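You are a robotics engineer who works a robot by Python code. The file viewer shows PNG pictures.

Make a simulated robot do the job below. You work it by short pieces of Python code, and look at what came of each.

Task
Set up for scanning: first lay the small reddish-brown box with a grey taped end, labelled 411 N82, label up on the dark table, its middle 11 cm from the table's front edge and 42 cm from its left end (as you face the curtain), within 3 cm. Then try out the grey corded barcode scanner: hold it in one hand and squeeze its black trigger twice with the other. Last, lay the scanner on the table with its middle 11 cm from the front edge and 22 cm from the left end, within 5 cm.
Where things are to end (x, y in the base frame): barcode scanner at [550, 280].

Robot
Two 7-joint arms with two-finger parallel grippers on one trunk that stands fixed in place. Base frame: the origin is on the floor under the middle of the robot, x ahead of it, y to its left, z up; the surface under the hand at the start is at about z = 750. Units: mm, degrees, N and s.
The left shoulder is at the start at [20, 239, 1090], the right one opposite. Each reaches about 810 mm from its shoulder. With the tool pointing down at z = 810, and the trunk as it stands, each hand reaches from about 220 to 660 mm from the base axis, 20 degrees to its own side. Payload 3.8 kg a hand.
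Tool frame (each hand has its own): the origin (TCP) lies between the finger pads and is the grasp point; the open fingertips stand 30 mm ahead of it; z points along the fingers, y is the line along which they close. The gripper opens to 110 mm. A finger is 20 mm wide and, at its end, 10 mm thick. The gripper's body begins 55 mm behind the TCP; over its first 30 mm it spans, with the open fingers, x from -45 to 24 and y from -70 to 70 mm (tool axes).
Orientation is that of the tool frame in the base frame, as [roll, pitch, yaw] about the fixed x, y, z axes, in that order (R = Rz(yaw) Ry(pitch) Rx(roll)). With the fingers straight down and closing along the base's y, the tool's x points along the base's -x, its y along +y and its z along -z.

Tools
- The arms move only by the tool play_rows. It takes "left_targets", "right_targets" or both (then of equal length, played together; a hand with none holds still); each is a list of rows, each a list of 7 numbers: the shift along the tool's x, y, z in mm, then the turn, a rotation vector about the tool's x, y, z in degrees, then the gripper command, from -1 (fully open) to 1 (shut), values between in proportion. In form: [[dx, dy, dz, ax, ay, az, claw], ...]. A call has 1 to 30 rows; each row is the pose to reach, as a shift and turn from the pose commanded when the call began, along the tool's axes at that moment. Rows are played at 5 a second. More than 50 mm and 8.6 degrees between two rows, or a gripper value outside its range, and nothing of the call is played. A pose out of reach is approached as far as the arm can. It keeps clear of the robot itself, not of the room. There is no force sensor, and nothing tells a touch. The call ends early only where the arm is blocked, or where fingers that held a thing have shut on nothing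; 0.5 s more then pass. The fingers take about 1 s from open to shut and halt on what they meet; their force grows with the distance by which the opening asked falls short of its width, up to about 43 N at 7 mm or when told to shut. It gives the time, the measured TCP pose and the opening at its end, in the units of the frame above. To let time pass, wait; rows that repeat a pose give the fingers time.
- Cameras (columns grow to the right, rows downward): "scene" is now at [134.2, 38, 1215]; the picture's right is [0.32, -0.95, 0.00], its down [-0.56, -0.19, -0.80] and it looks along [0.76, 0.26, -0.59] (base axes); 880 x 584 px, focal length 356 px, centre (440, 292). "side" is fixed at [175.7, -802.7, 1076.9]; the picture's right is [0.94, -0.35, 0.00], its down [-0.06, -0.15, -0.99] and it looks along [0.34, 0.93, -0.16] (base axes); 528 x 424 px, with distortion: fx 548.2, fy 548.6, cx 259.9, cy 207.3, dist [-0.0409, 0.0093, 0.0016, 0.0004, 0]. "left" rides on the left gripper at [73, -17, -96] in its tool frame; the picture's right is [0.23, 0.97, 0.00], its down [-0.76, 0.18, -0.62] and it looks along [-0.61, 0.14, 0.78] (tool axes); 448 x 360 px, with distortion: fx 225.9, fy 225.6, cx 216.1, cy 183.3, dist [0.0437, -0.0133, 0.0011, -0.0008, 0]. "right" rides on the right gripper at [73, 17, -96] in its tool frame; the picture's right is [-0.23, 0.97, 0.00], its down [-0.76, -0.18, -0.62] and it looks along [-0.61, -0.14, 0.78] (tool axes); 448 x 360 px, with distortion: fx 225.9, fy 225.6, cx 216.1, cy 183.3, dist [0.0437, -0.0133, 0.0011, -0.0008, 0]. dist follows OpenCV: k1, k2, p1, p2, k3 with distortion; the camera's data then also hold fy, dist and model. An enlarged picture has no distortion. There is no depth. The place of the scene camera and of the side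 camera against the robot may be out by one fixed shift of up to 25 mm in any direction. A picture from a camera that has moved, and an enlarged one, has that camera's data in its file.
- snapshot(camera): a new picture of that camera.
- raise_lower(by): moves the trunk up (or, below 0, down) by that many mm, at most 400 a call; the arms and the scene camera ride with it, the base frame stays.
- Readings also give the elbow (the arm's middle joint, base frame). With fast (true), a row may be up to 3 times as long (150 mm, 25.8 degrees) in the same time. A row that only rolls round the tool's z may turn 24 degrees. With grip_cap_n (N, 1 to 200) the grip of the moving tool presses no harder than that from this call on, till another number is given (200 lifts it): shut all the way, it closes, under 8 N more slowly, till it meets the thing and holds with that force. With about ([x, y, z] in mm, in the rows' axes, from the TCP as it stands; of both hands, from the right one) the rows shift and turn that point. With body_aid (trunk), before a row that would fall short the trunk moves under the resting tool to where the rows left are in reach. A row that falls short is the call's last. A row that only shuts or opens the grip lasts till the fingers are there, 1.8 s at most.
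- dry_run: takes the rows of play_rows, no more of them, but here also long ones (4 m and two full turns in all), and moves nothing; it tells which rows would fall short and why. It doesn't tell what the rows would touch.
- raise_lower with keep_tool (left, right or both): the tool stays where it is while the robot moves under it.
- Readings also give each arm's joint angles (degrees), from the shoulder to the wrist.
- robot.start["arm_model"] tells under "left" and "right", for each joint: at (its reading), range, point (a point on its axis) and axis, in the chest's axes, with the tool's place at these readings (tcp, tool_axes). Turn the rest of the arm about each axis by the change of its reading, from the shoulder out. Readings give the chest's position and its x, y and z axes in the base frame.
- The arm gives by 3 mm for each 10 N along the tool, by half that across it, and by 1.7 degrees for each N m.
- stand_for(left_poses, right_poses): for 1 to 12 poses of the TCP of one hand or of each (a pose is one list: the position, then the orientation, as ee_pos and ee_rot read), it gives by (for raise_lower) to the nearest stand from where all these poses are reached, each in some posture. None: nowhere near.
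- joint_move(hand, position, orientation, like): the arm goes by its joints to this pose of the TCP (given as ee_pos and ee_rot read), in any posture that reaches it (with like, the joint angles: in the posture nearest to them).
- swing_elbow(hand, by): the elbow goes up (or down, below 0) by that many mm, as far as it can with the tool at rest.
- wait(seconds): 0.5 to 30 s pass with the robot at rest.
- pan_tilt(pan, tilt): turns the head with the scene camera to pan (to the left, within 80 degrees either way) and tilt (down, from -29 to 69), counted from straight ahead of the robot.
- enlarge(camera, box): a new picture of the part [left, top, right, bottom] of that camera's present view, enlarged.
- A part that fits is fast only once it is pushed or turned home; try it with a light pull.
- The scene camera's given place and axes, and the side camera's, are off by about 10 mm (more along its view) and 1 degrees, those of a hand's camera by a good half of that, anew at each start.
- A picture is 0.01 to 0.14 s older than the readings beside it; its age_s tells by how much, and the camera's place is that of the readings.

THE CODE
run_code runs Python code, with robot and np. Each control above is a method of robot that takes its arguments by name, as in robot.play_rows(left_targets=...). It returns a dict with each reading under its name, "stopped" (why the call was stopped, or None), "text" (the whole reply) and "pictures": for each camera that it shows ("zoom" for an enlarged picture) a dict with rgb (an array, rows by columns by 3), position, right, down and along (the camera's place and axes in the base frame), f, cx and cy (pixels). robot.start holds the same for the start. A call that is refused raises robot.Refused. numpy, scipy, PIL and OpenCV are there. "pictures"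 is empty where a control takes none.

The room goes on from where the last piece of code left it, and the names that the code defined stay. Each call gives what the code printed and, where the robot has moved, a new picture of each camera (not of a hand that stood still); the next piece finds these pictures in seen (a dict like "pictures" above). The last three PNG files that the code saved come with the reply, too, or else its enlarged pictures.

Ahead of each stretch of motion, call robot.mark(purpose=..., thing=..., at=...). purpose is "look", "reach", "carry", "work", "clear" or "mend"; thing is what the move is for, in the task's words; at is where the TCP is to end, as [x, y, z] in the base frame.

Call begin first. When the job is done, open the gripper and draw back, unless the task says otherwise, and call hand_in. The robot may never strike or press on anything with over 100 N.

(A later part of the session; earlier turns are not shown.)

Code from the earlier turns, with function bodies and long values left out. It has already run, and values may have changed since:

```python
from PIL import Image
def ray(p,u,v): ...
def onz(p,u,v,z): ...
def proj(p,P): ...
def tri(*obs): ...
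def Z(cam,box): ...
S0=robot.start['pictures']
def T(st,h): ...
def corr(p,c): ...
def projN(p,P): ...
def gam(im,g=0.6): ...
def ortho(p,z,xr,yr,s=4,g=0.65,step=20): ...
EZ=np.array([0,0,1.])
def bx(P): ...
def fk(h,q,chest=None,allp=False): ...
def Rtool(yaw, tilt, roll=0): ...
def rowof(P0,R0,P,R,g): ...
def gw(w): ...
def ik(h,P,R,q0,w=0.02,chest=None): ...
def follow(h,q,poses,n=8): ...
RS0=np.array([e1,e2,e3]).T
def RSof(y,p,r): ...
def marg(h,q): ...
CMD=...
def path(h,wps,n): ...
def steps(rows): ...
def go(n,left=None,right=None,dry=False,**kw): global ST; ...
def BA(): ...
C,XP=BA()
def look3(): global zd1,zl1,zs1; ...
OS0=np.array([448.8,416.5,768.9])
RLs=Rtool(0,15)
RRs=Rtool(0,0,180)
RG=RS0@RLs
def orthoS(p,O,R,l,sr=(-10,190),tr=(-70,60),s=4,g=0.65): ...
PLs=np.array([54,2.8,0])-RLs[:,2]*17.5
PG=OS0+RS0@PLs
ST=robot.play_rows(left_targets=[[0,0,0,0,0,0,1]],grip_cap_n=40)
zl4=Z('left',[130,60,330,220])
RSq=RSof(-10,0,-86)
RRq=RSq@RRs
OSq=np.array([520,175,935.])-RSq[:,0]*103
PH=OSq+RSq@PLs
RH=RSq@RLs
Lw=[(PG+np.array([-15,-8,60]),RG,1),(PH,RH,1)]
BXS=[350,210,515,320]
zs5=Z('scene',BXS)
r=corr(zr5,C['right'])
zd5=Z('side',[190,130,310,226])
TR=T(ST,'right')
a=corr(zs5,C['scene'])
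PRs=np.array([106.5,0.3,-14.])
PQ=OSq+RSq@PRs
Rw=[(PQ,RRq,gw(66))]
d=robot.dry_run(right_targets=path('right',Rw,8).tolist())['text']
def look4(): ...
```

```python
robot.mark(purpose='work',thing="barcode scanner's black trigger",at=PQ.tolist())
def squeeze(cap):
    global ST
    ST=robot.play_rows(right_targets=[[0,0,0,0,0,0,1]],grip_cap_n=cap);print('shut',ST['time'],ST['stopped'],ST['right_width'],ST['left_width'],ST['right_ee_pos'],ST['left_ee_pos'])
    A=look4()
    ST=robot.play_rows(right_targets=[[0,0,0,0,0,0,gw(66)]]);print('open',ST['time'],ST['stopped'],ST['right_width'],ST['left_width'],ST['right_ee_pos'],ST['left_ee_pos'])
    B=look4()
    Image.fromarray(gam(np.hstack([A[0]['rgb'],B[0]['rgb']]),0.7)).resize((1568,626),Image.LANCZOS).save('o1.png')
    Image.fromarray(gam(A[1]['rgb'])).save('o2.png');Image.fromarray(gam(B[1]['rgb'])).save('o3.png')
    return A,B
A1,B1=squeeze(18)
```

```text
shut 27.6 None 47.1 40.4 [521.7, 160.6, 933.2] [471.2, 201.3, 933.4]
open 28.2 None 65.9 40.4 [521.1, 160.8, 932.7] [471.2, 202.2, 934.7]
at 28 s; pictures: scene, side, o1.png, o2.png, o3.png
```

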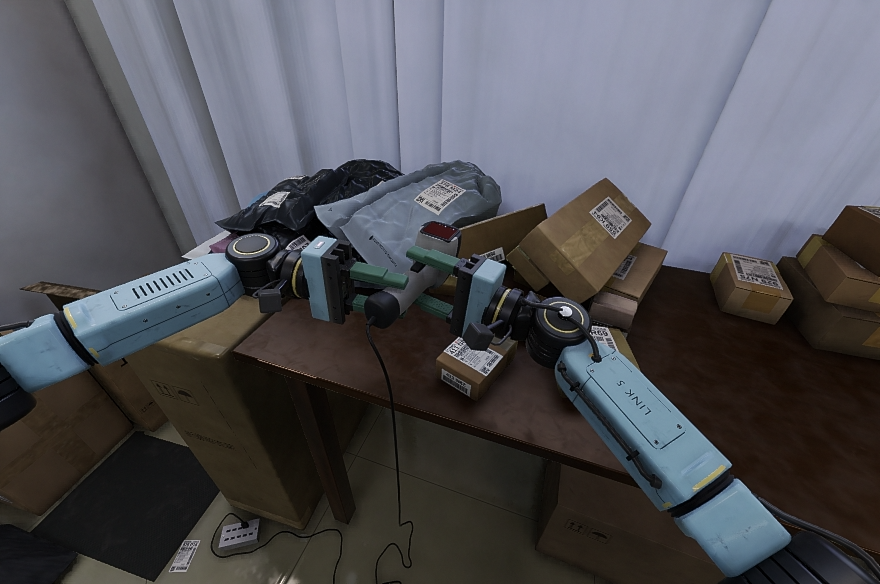

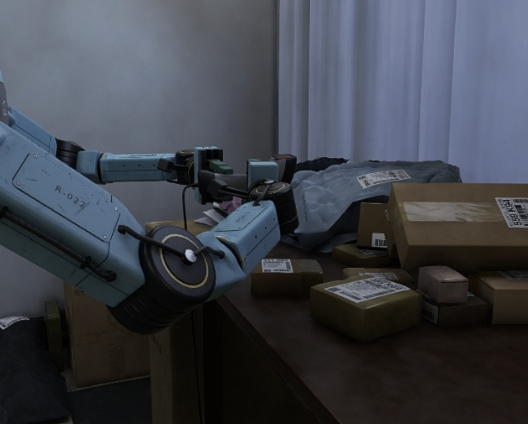

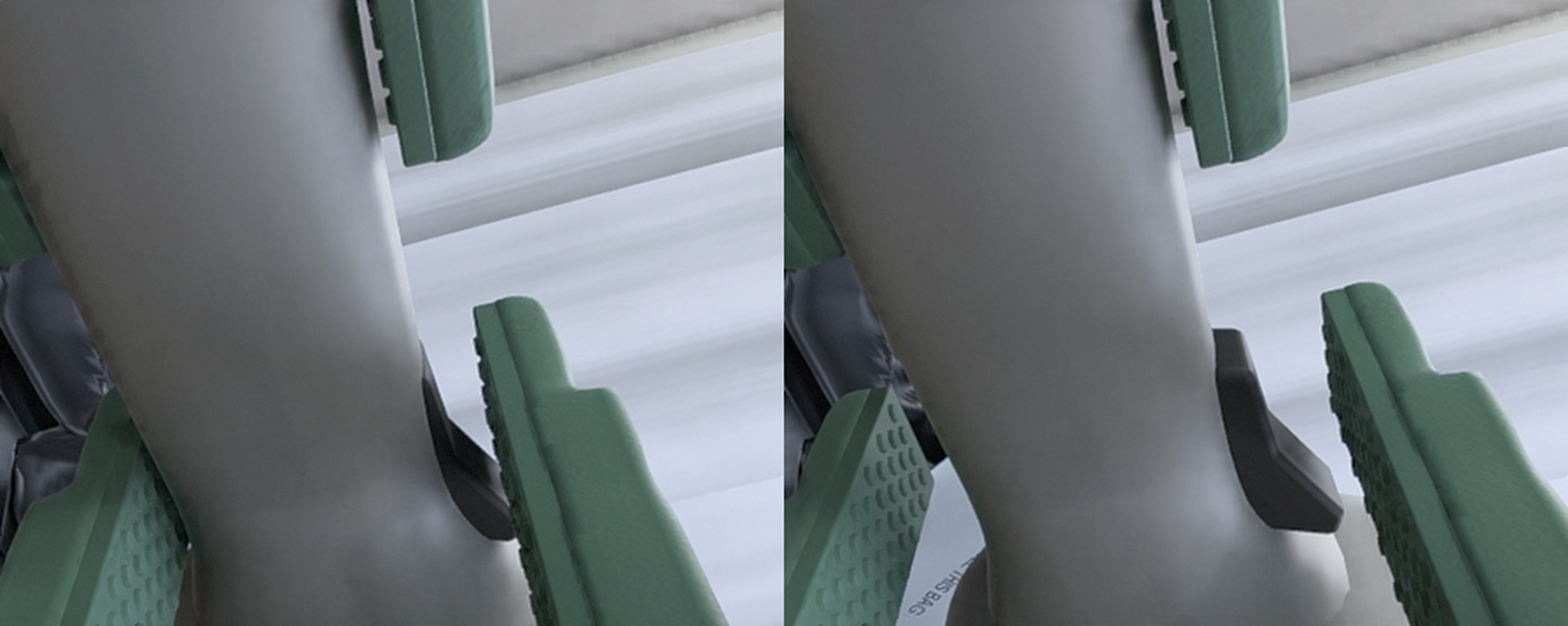

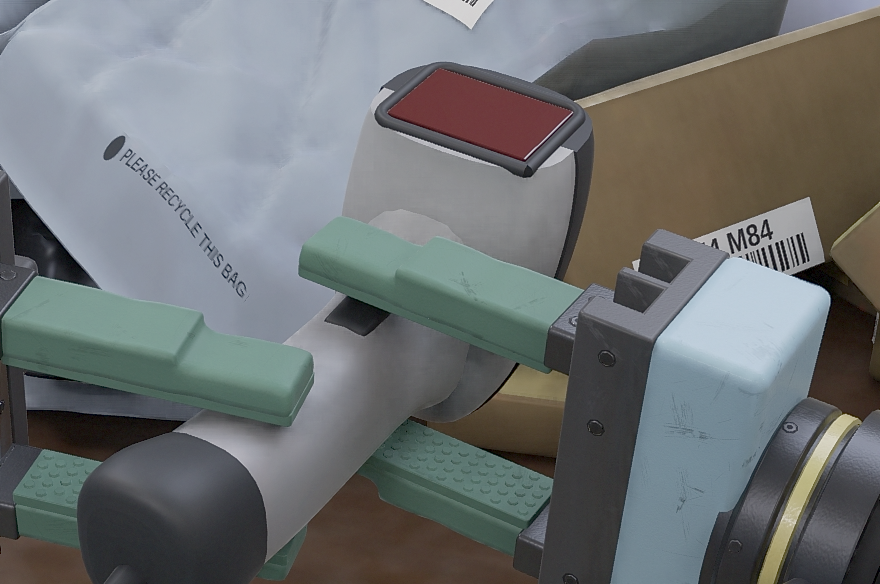

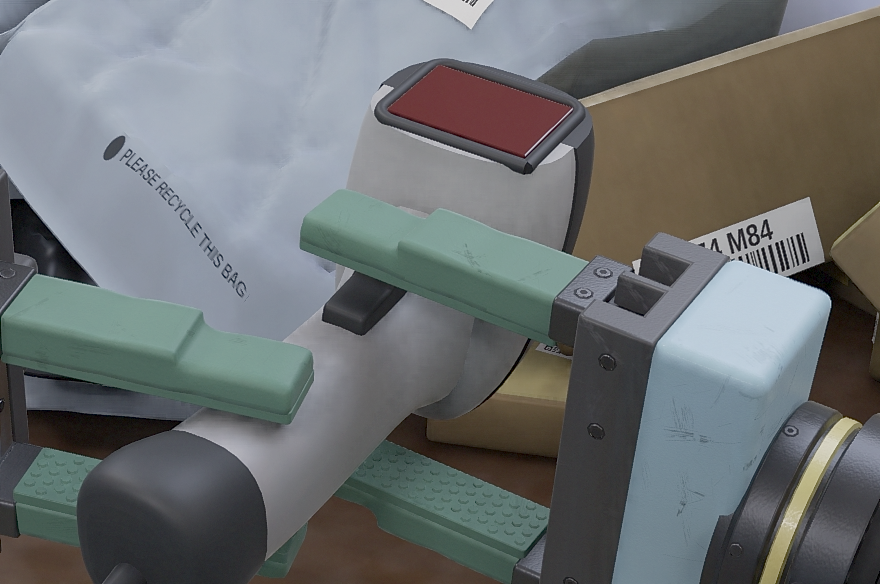

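```python
robot.mark(purpose='work',thing="barcode scanner's black trigger",at=PQ.tolist())
A2,B2=squeeze(25)
```

```text
shut 29.5 None 46.5 40.4 [520.6, 160.7, 933.9] [471.2, 202.2, 934.3]
open 30.1 None 65.6 40.4 [520.8, 160.7, 933.8] [471.2, 202.2, 934.7]
at 30 s; pictures: scene, side, o1.png, o2.png, o3.png
```

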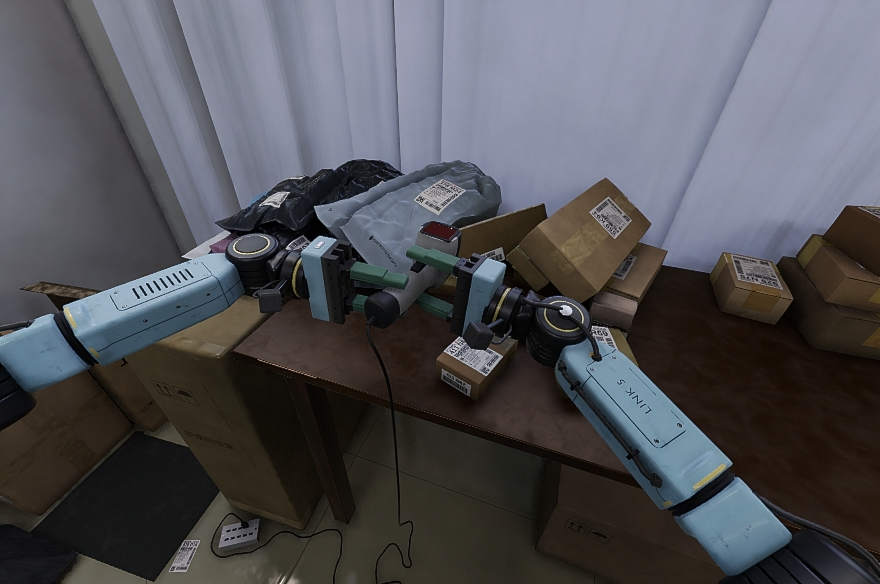

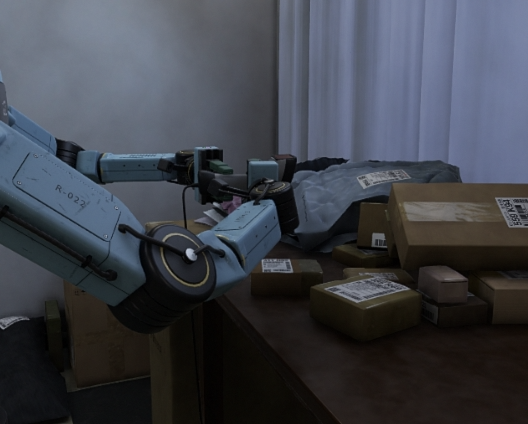

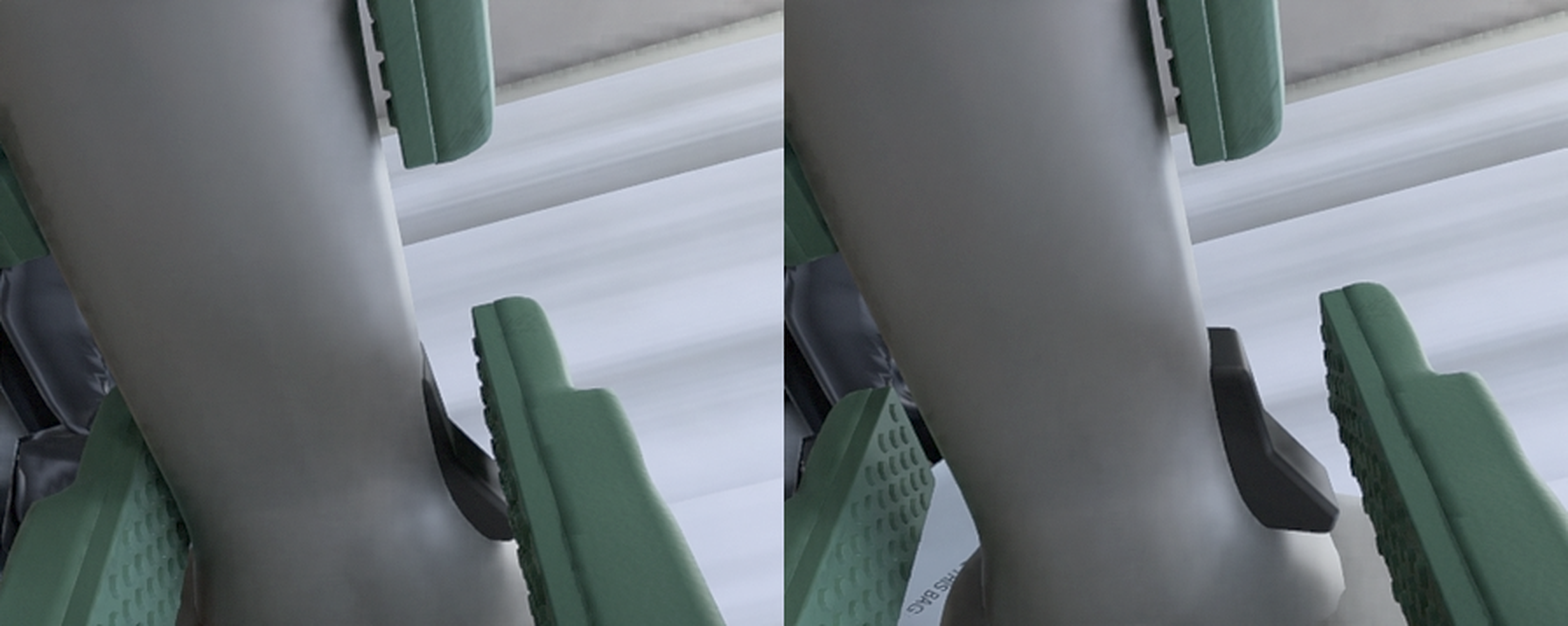

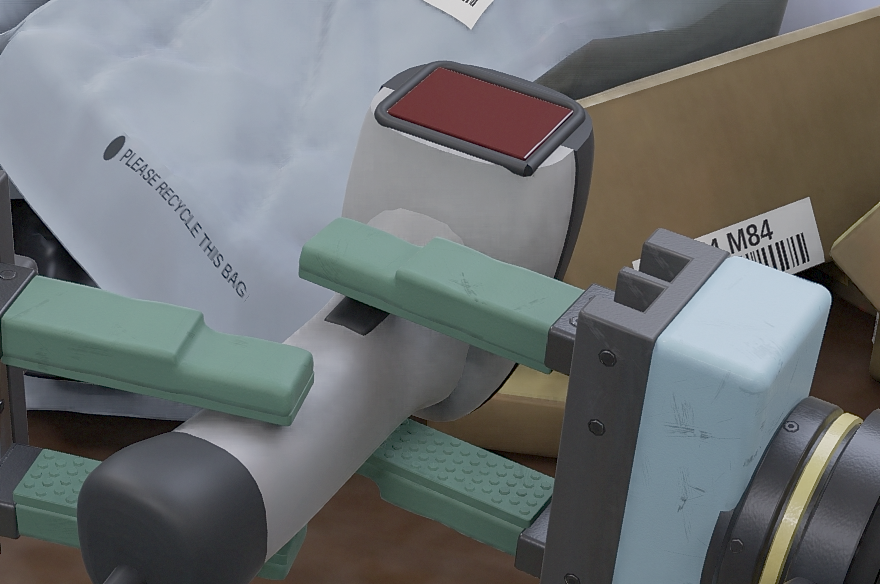

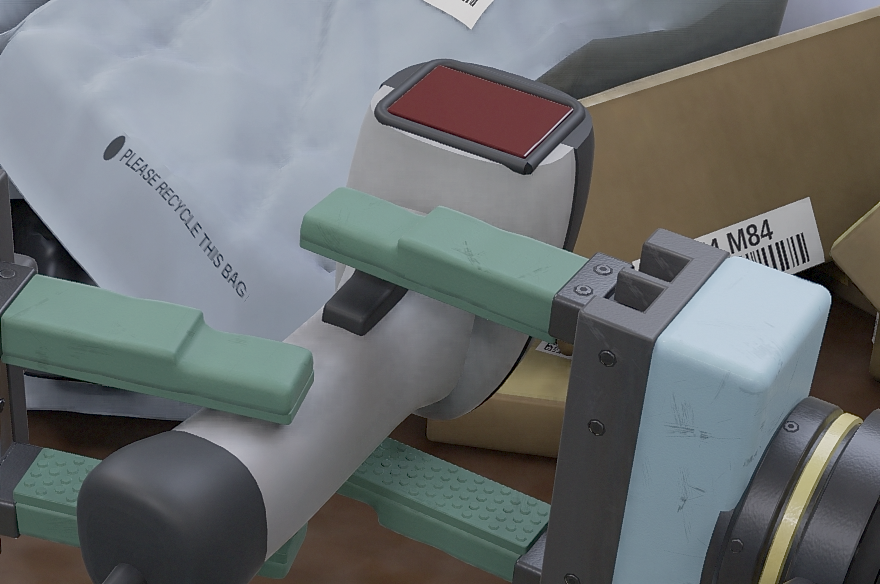

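```python
a=corr(S0['scene'],C['scene']);im=ortho(a,751,(420,780),(100,520),s=2.2,step=40);im.save('o1.png')
print('bag corner',tri((a,395,293),(corr(S0['side'],C['side']),303,251)))
mid=OS0+RS0@np.array([96,-6,0]);print(mid)
dS=np.array([549-mid[0],280-mid[1],0]);PE=PG+dS;print(PE)
Rback=[(PQ-RRq[:,2]*60,RRq,gw(70)),(np.array([470,-70,965.]),RSof(-14,0,-90)@RRs,-1)]
Lw=[(PE+EZ*45,RG,1),(PE+EZ*0.3,RG,1)]
go(12,right=Rback,dry=True);go(26,left=Lw,dry=True)
zl7=Z('left',[130,60,330,220]);Image.fromarray(gam(np.hstack([zl4['rgb'],zl7['rgb']]),0.7)).save('o2.png')
```

```text
bag corner (array([686.7, 295.9, 758.4]), [1.6, 1.6])
[541.6 440.4 776.9]
[500.5 275.4 789.1]
right max step (np.float64(28.6), np.float64(1.2))
every row is in reach
left max step (np.float64(15.5), np.float64(7.7))
every row is in reach
at 30 s; pictures: scene, side, o1.png, o2.png
```

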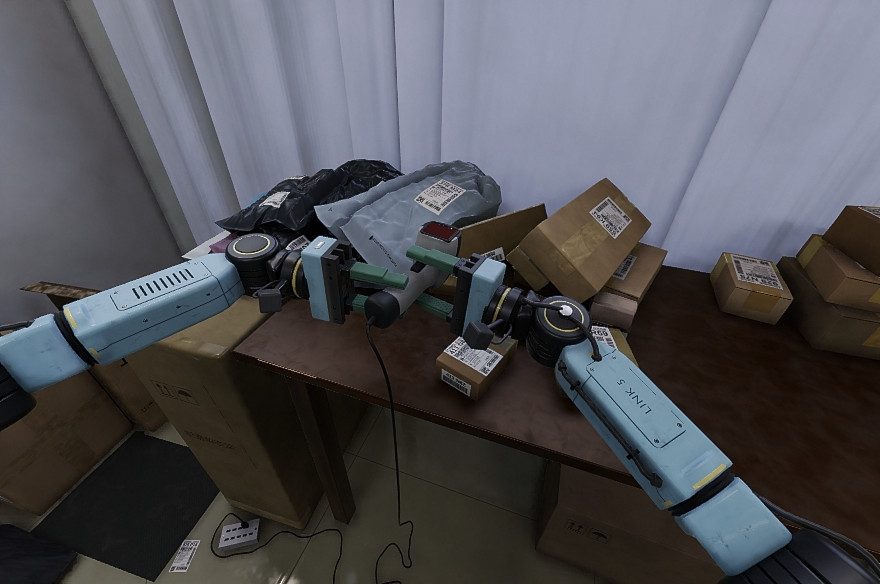

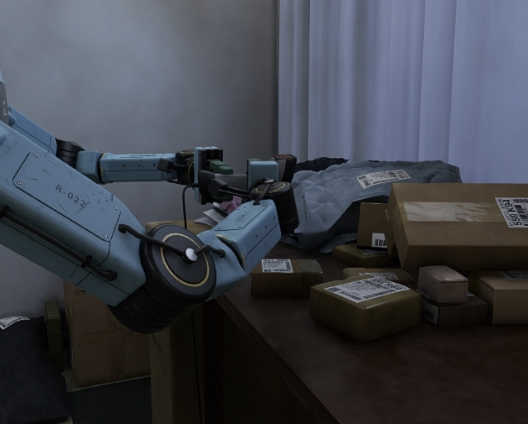

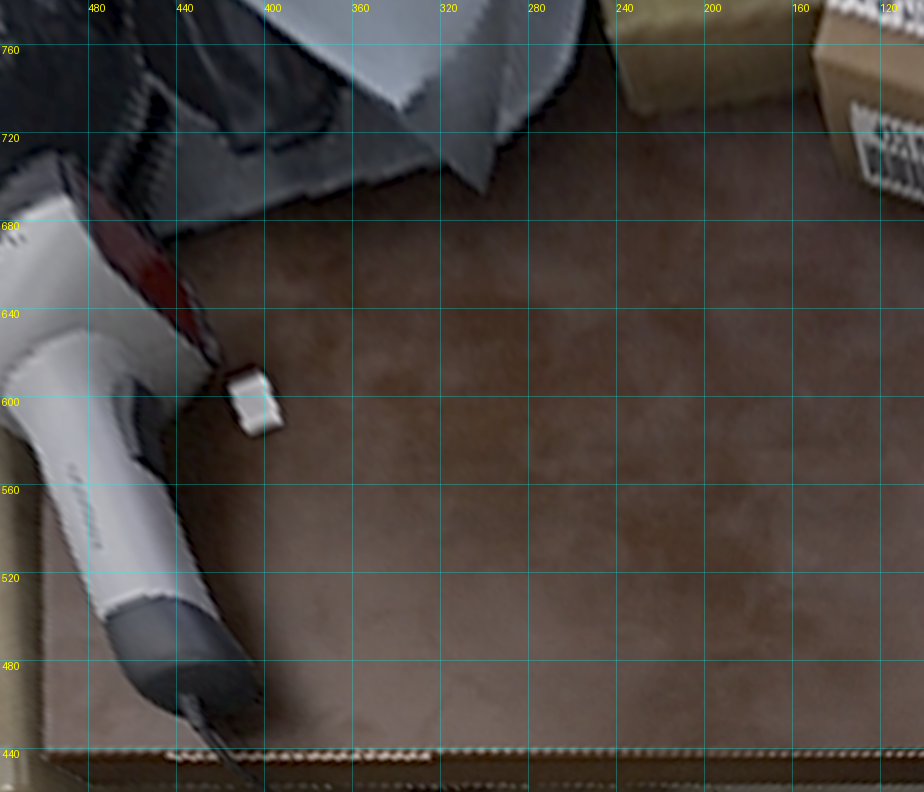

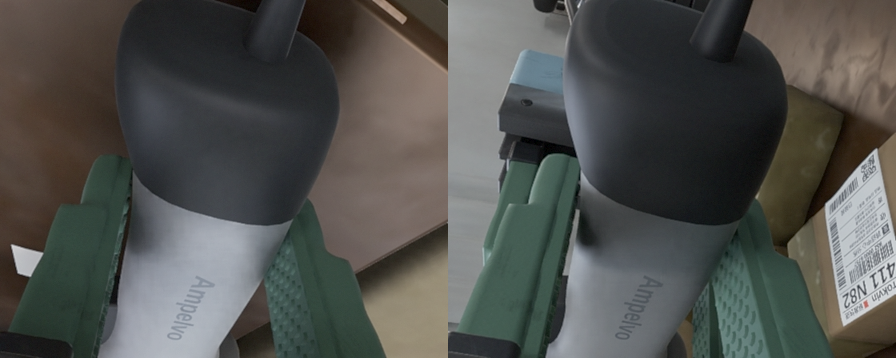

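```python
robot.mark(purpose='clear',thing="barcode scanner's black trigger",at=[470,-70,965])
go(12,right=Rback)
assert not ST['stopped']
robot.mark(purpose='carry',thing='grey corded barcode scanner',at=PE.tolist())
go(26,left=[(PE+EZ*45,RG,1),(PE-EZ*0.3,RG,1)])
zs8=Z('scene',[280,270,460,390]);Image.fromarray(gam(zs8['rgb'])).save('o1.png')
zd8=Z('side',[185,190,305,286]);Image.fromarray(gam(zd8['rgb'])).resize((1056,850),Image.LANCZOS).save('o2.png')
```

```text
right max step (np.float64(28.6), np.float64(1.2))
stopped: None t 33.0 chest [0.1, -1.2, 1089.9]
right [469.5 -69.7 966. ] err [-0.5  0.3  1. ] [-0.1 -0.3 -0. ] w 109.7 q [39.0, 41.9, -43.4, 105.5, -55.2, 34.9, -154.0] elbow [197.5, -439.6, 906.4]
left max step (np.float64(15.7), np.float64(7.7))
stopped: None t 38.4 chest [0.3, 1.1, 1089.8]
left [500.8 276.7 790.3] err [0.3 1.3 1.5] [-0.2 -0.1 -0.2] w 40.4 q [63.0, 53.0, -75.8, 102.9, 56.8, -72.8, 70.1] elbow [218.0, 479.7, 998.7]
at 38 s; pictures: scene, right, left, side, o1.png, o2.png
```

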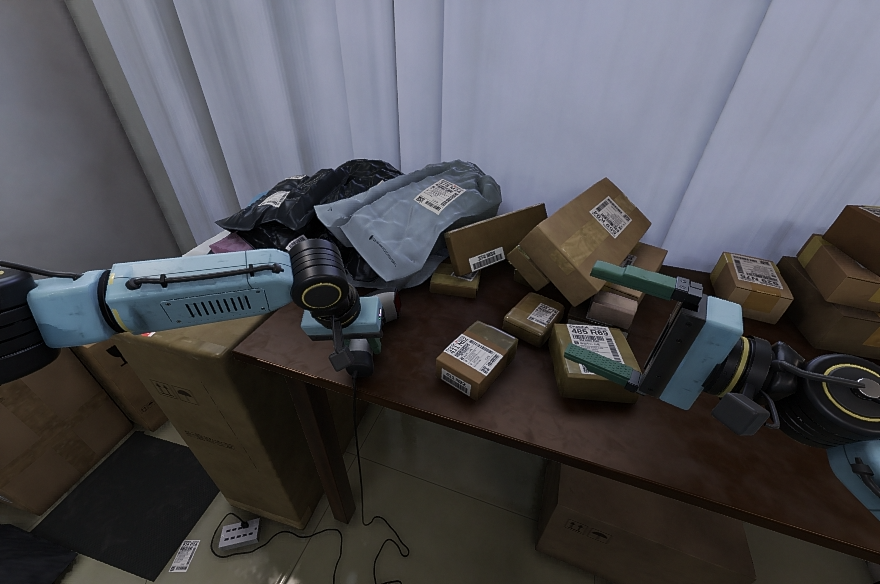

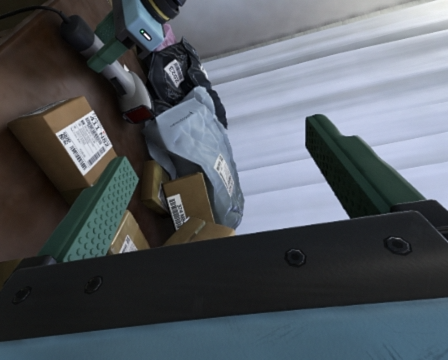

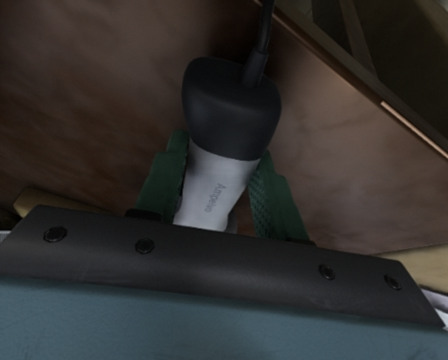

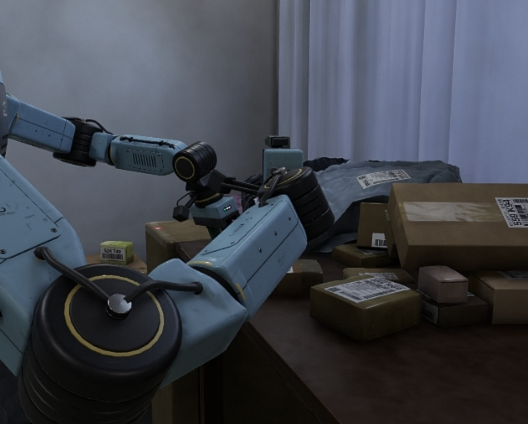

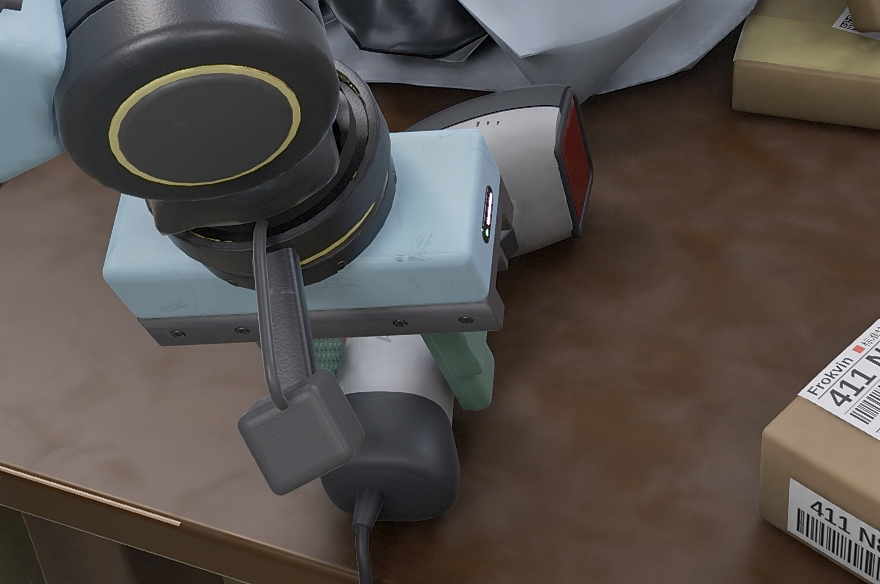

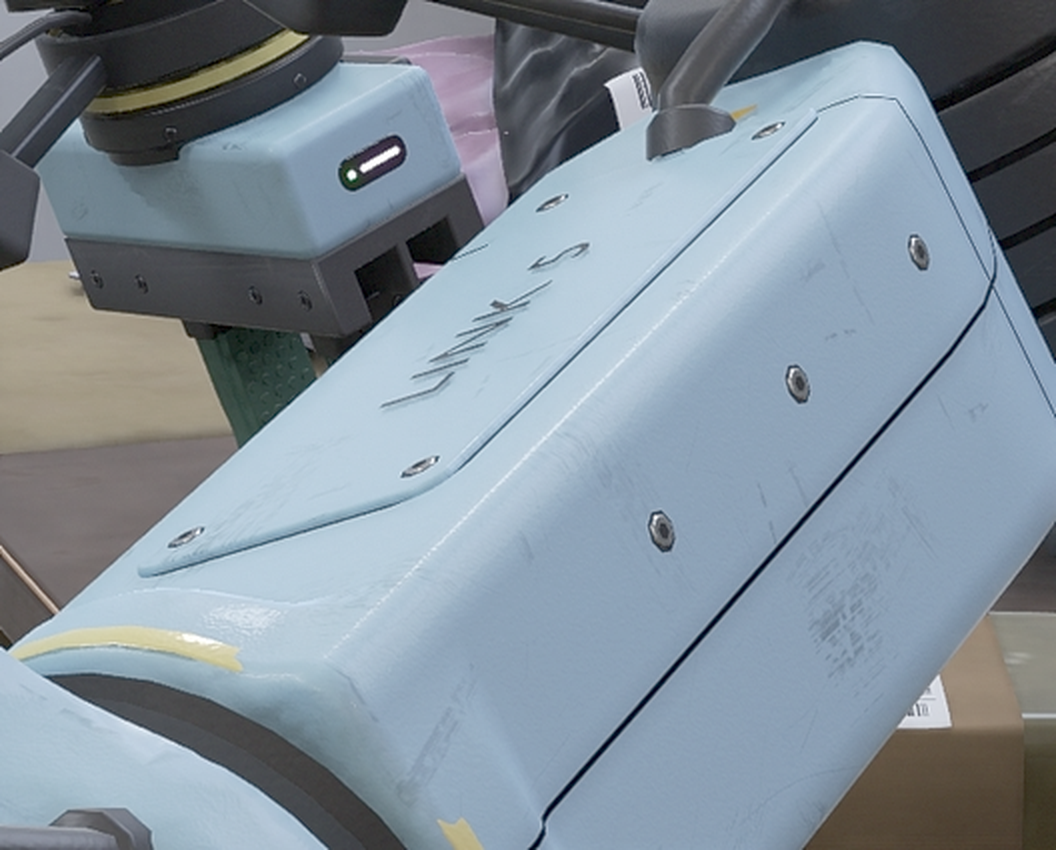

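```python
PF=np.array([440,345,975.])
robot.mark(purpose='clear',thing='grey corded barcode scanner',at=PF.tolist())
ST=robot.play_rows(left_targets=[[0,0,0,0,0,0,gw(63)]]);CMD['left'][2]=gw(63);print(ST['left_width'],ST['stopped'])
assert ST['left_width']>58
go(13,left=[(PE-RG[:,2]*55,RG,gw(64)),(PF,RG,-1)])
zs9=Z('scene',[225,250,545,430]);Image.fromarray(gam(zs9['rgb'])).save('o1.png')
a=corr(zs9,C['scene']);ortho(a,778,(420,720),(0,520),s=2,step=20).save('o2.png')
sn=robot.snapshot(camera='scene')['pictures']['scene']
Image.fromarray(np.clip(np.abs(sn['rgb'].astype(int)-S0['scene']['rgb'].astype(int))*3,0,255).astype(np.uint8)).save('o3.png')
```

```text
63.4 None
left max step (np.float64(24.1), np.float64(0.0))
stopped: None t 42.1 chest [0.1, 1.0, 1089.9]
left [439.  344.9 973.9] err [-1.  -0.1 -1.1] [-0.1 -0.1 -0.2] w 109.1 q [78.9, 70.3, -65.0, 117.2, 78.6, -90.2, 63.0] elbow [154.6, 534.1, 1076.3]
at 42 s; pictures: scene, left, side, o1.png, o2.png, o3.png
```

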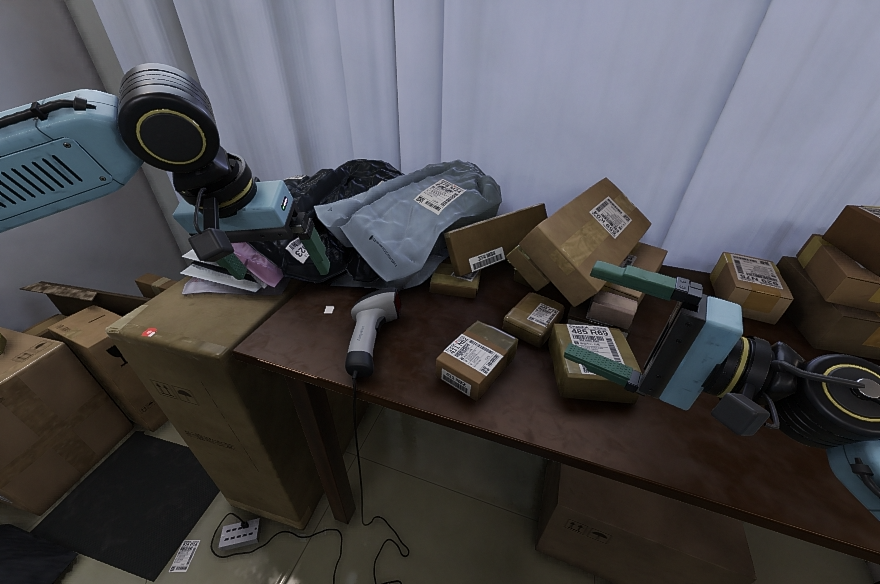

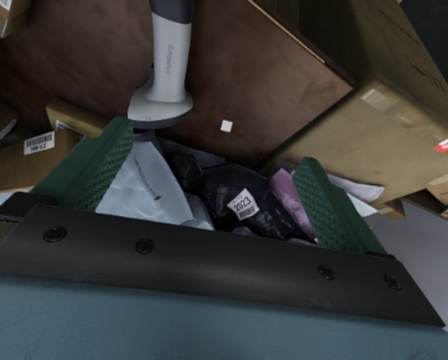

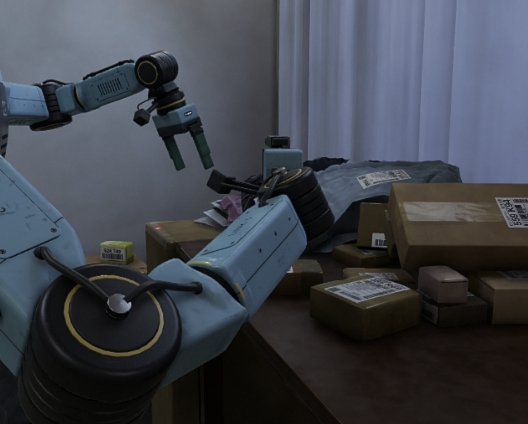

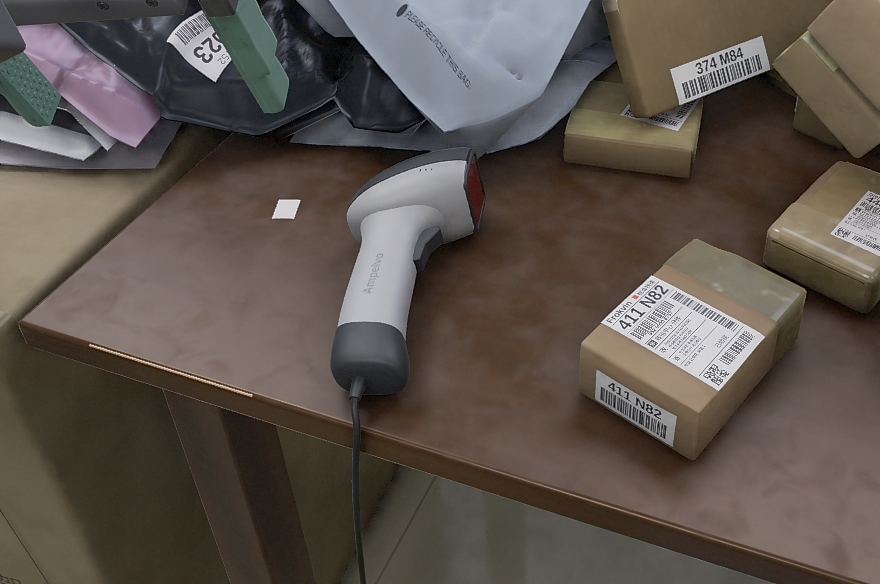

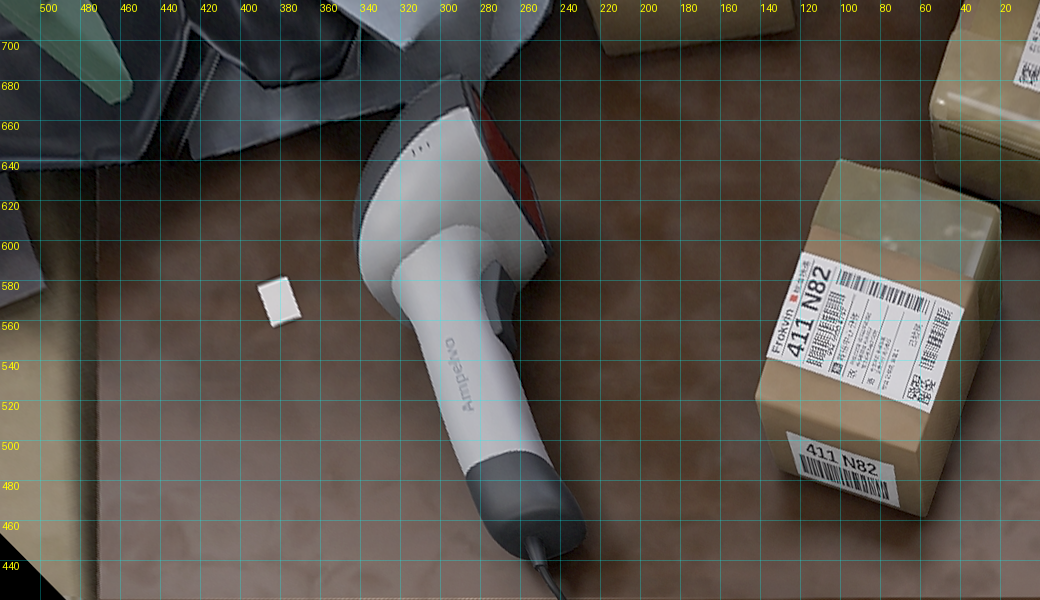

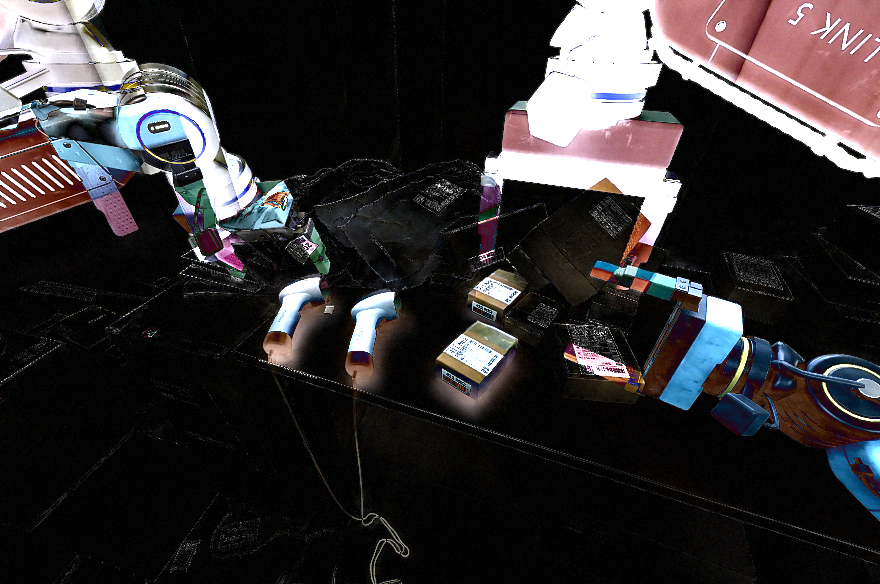

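Request:
hand_in()

```text
Handed in.
```

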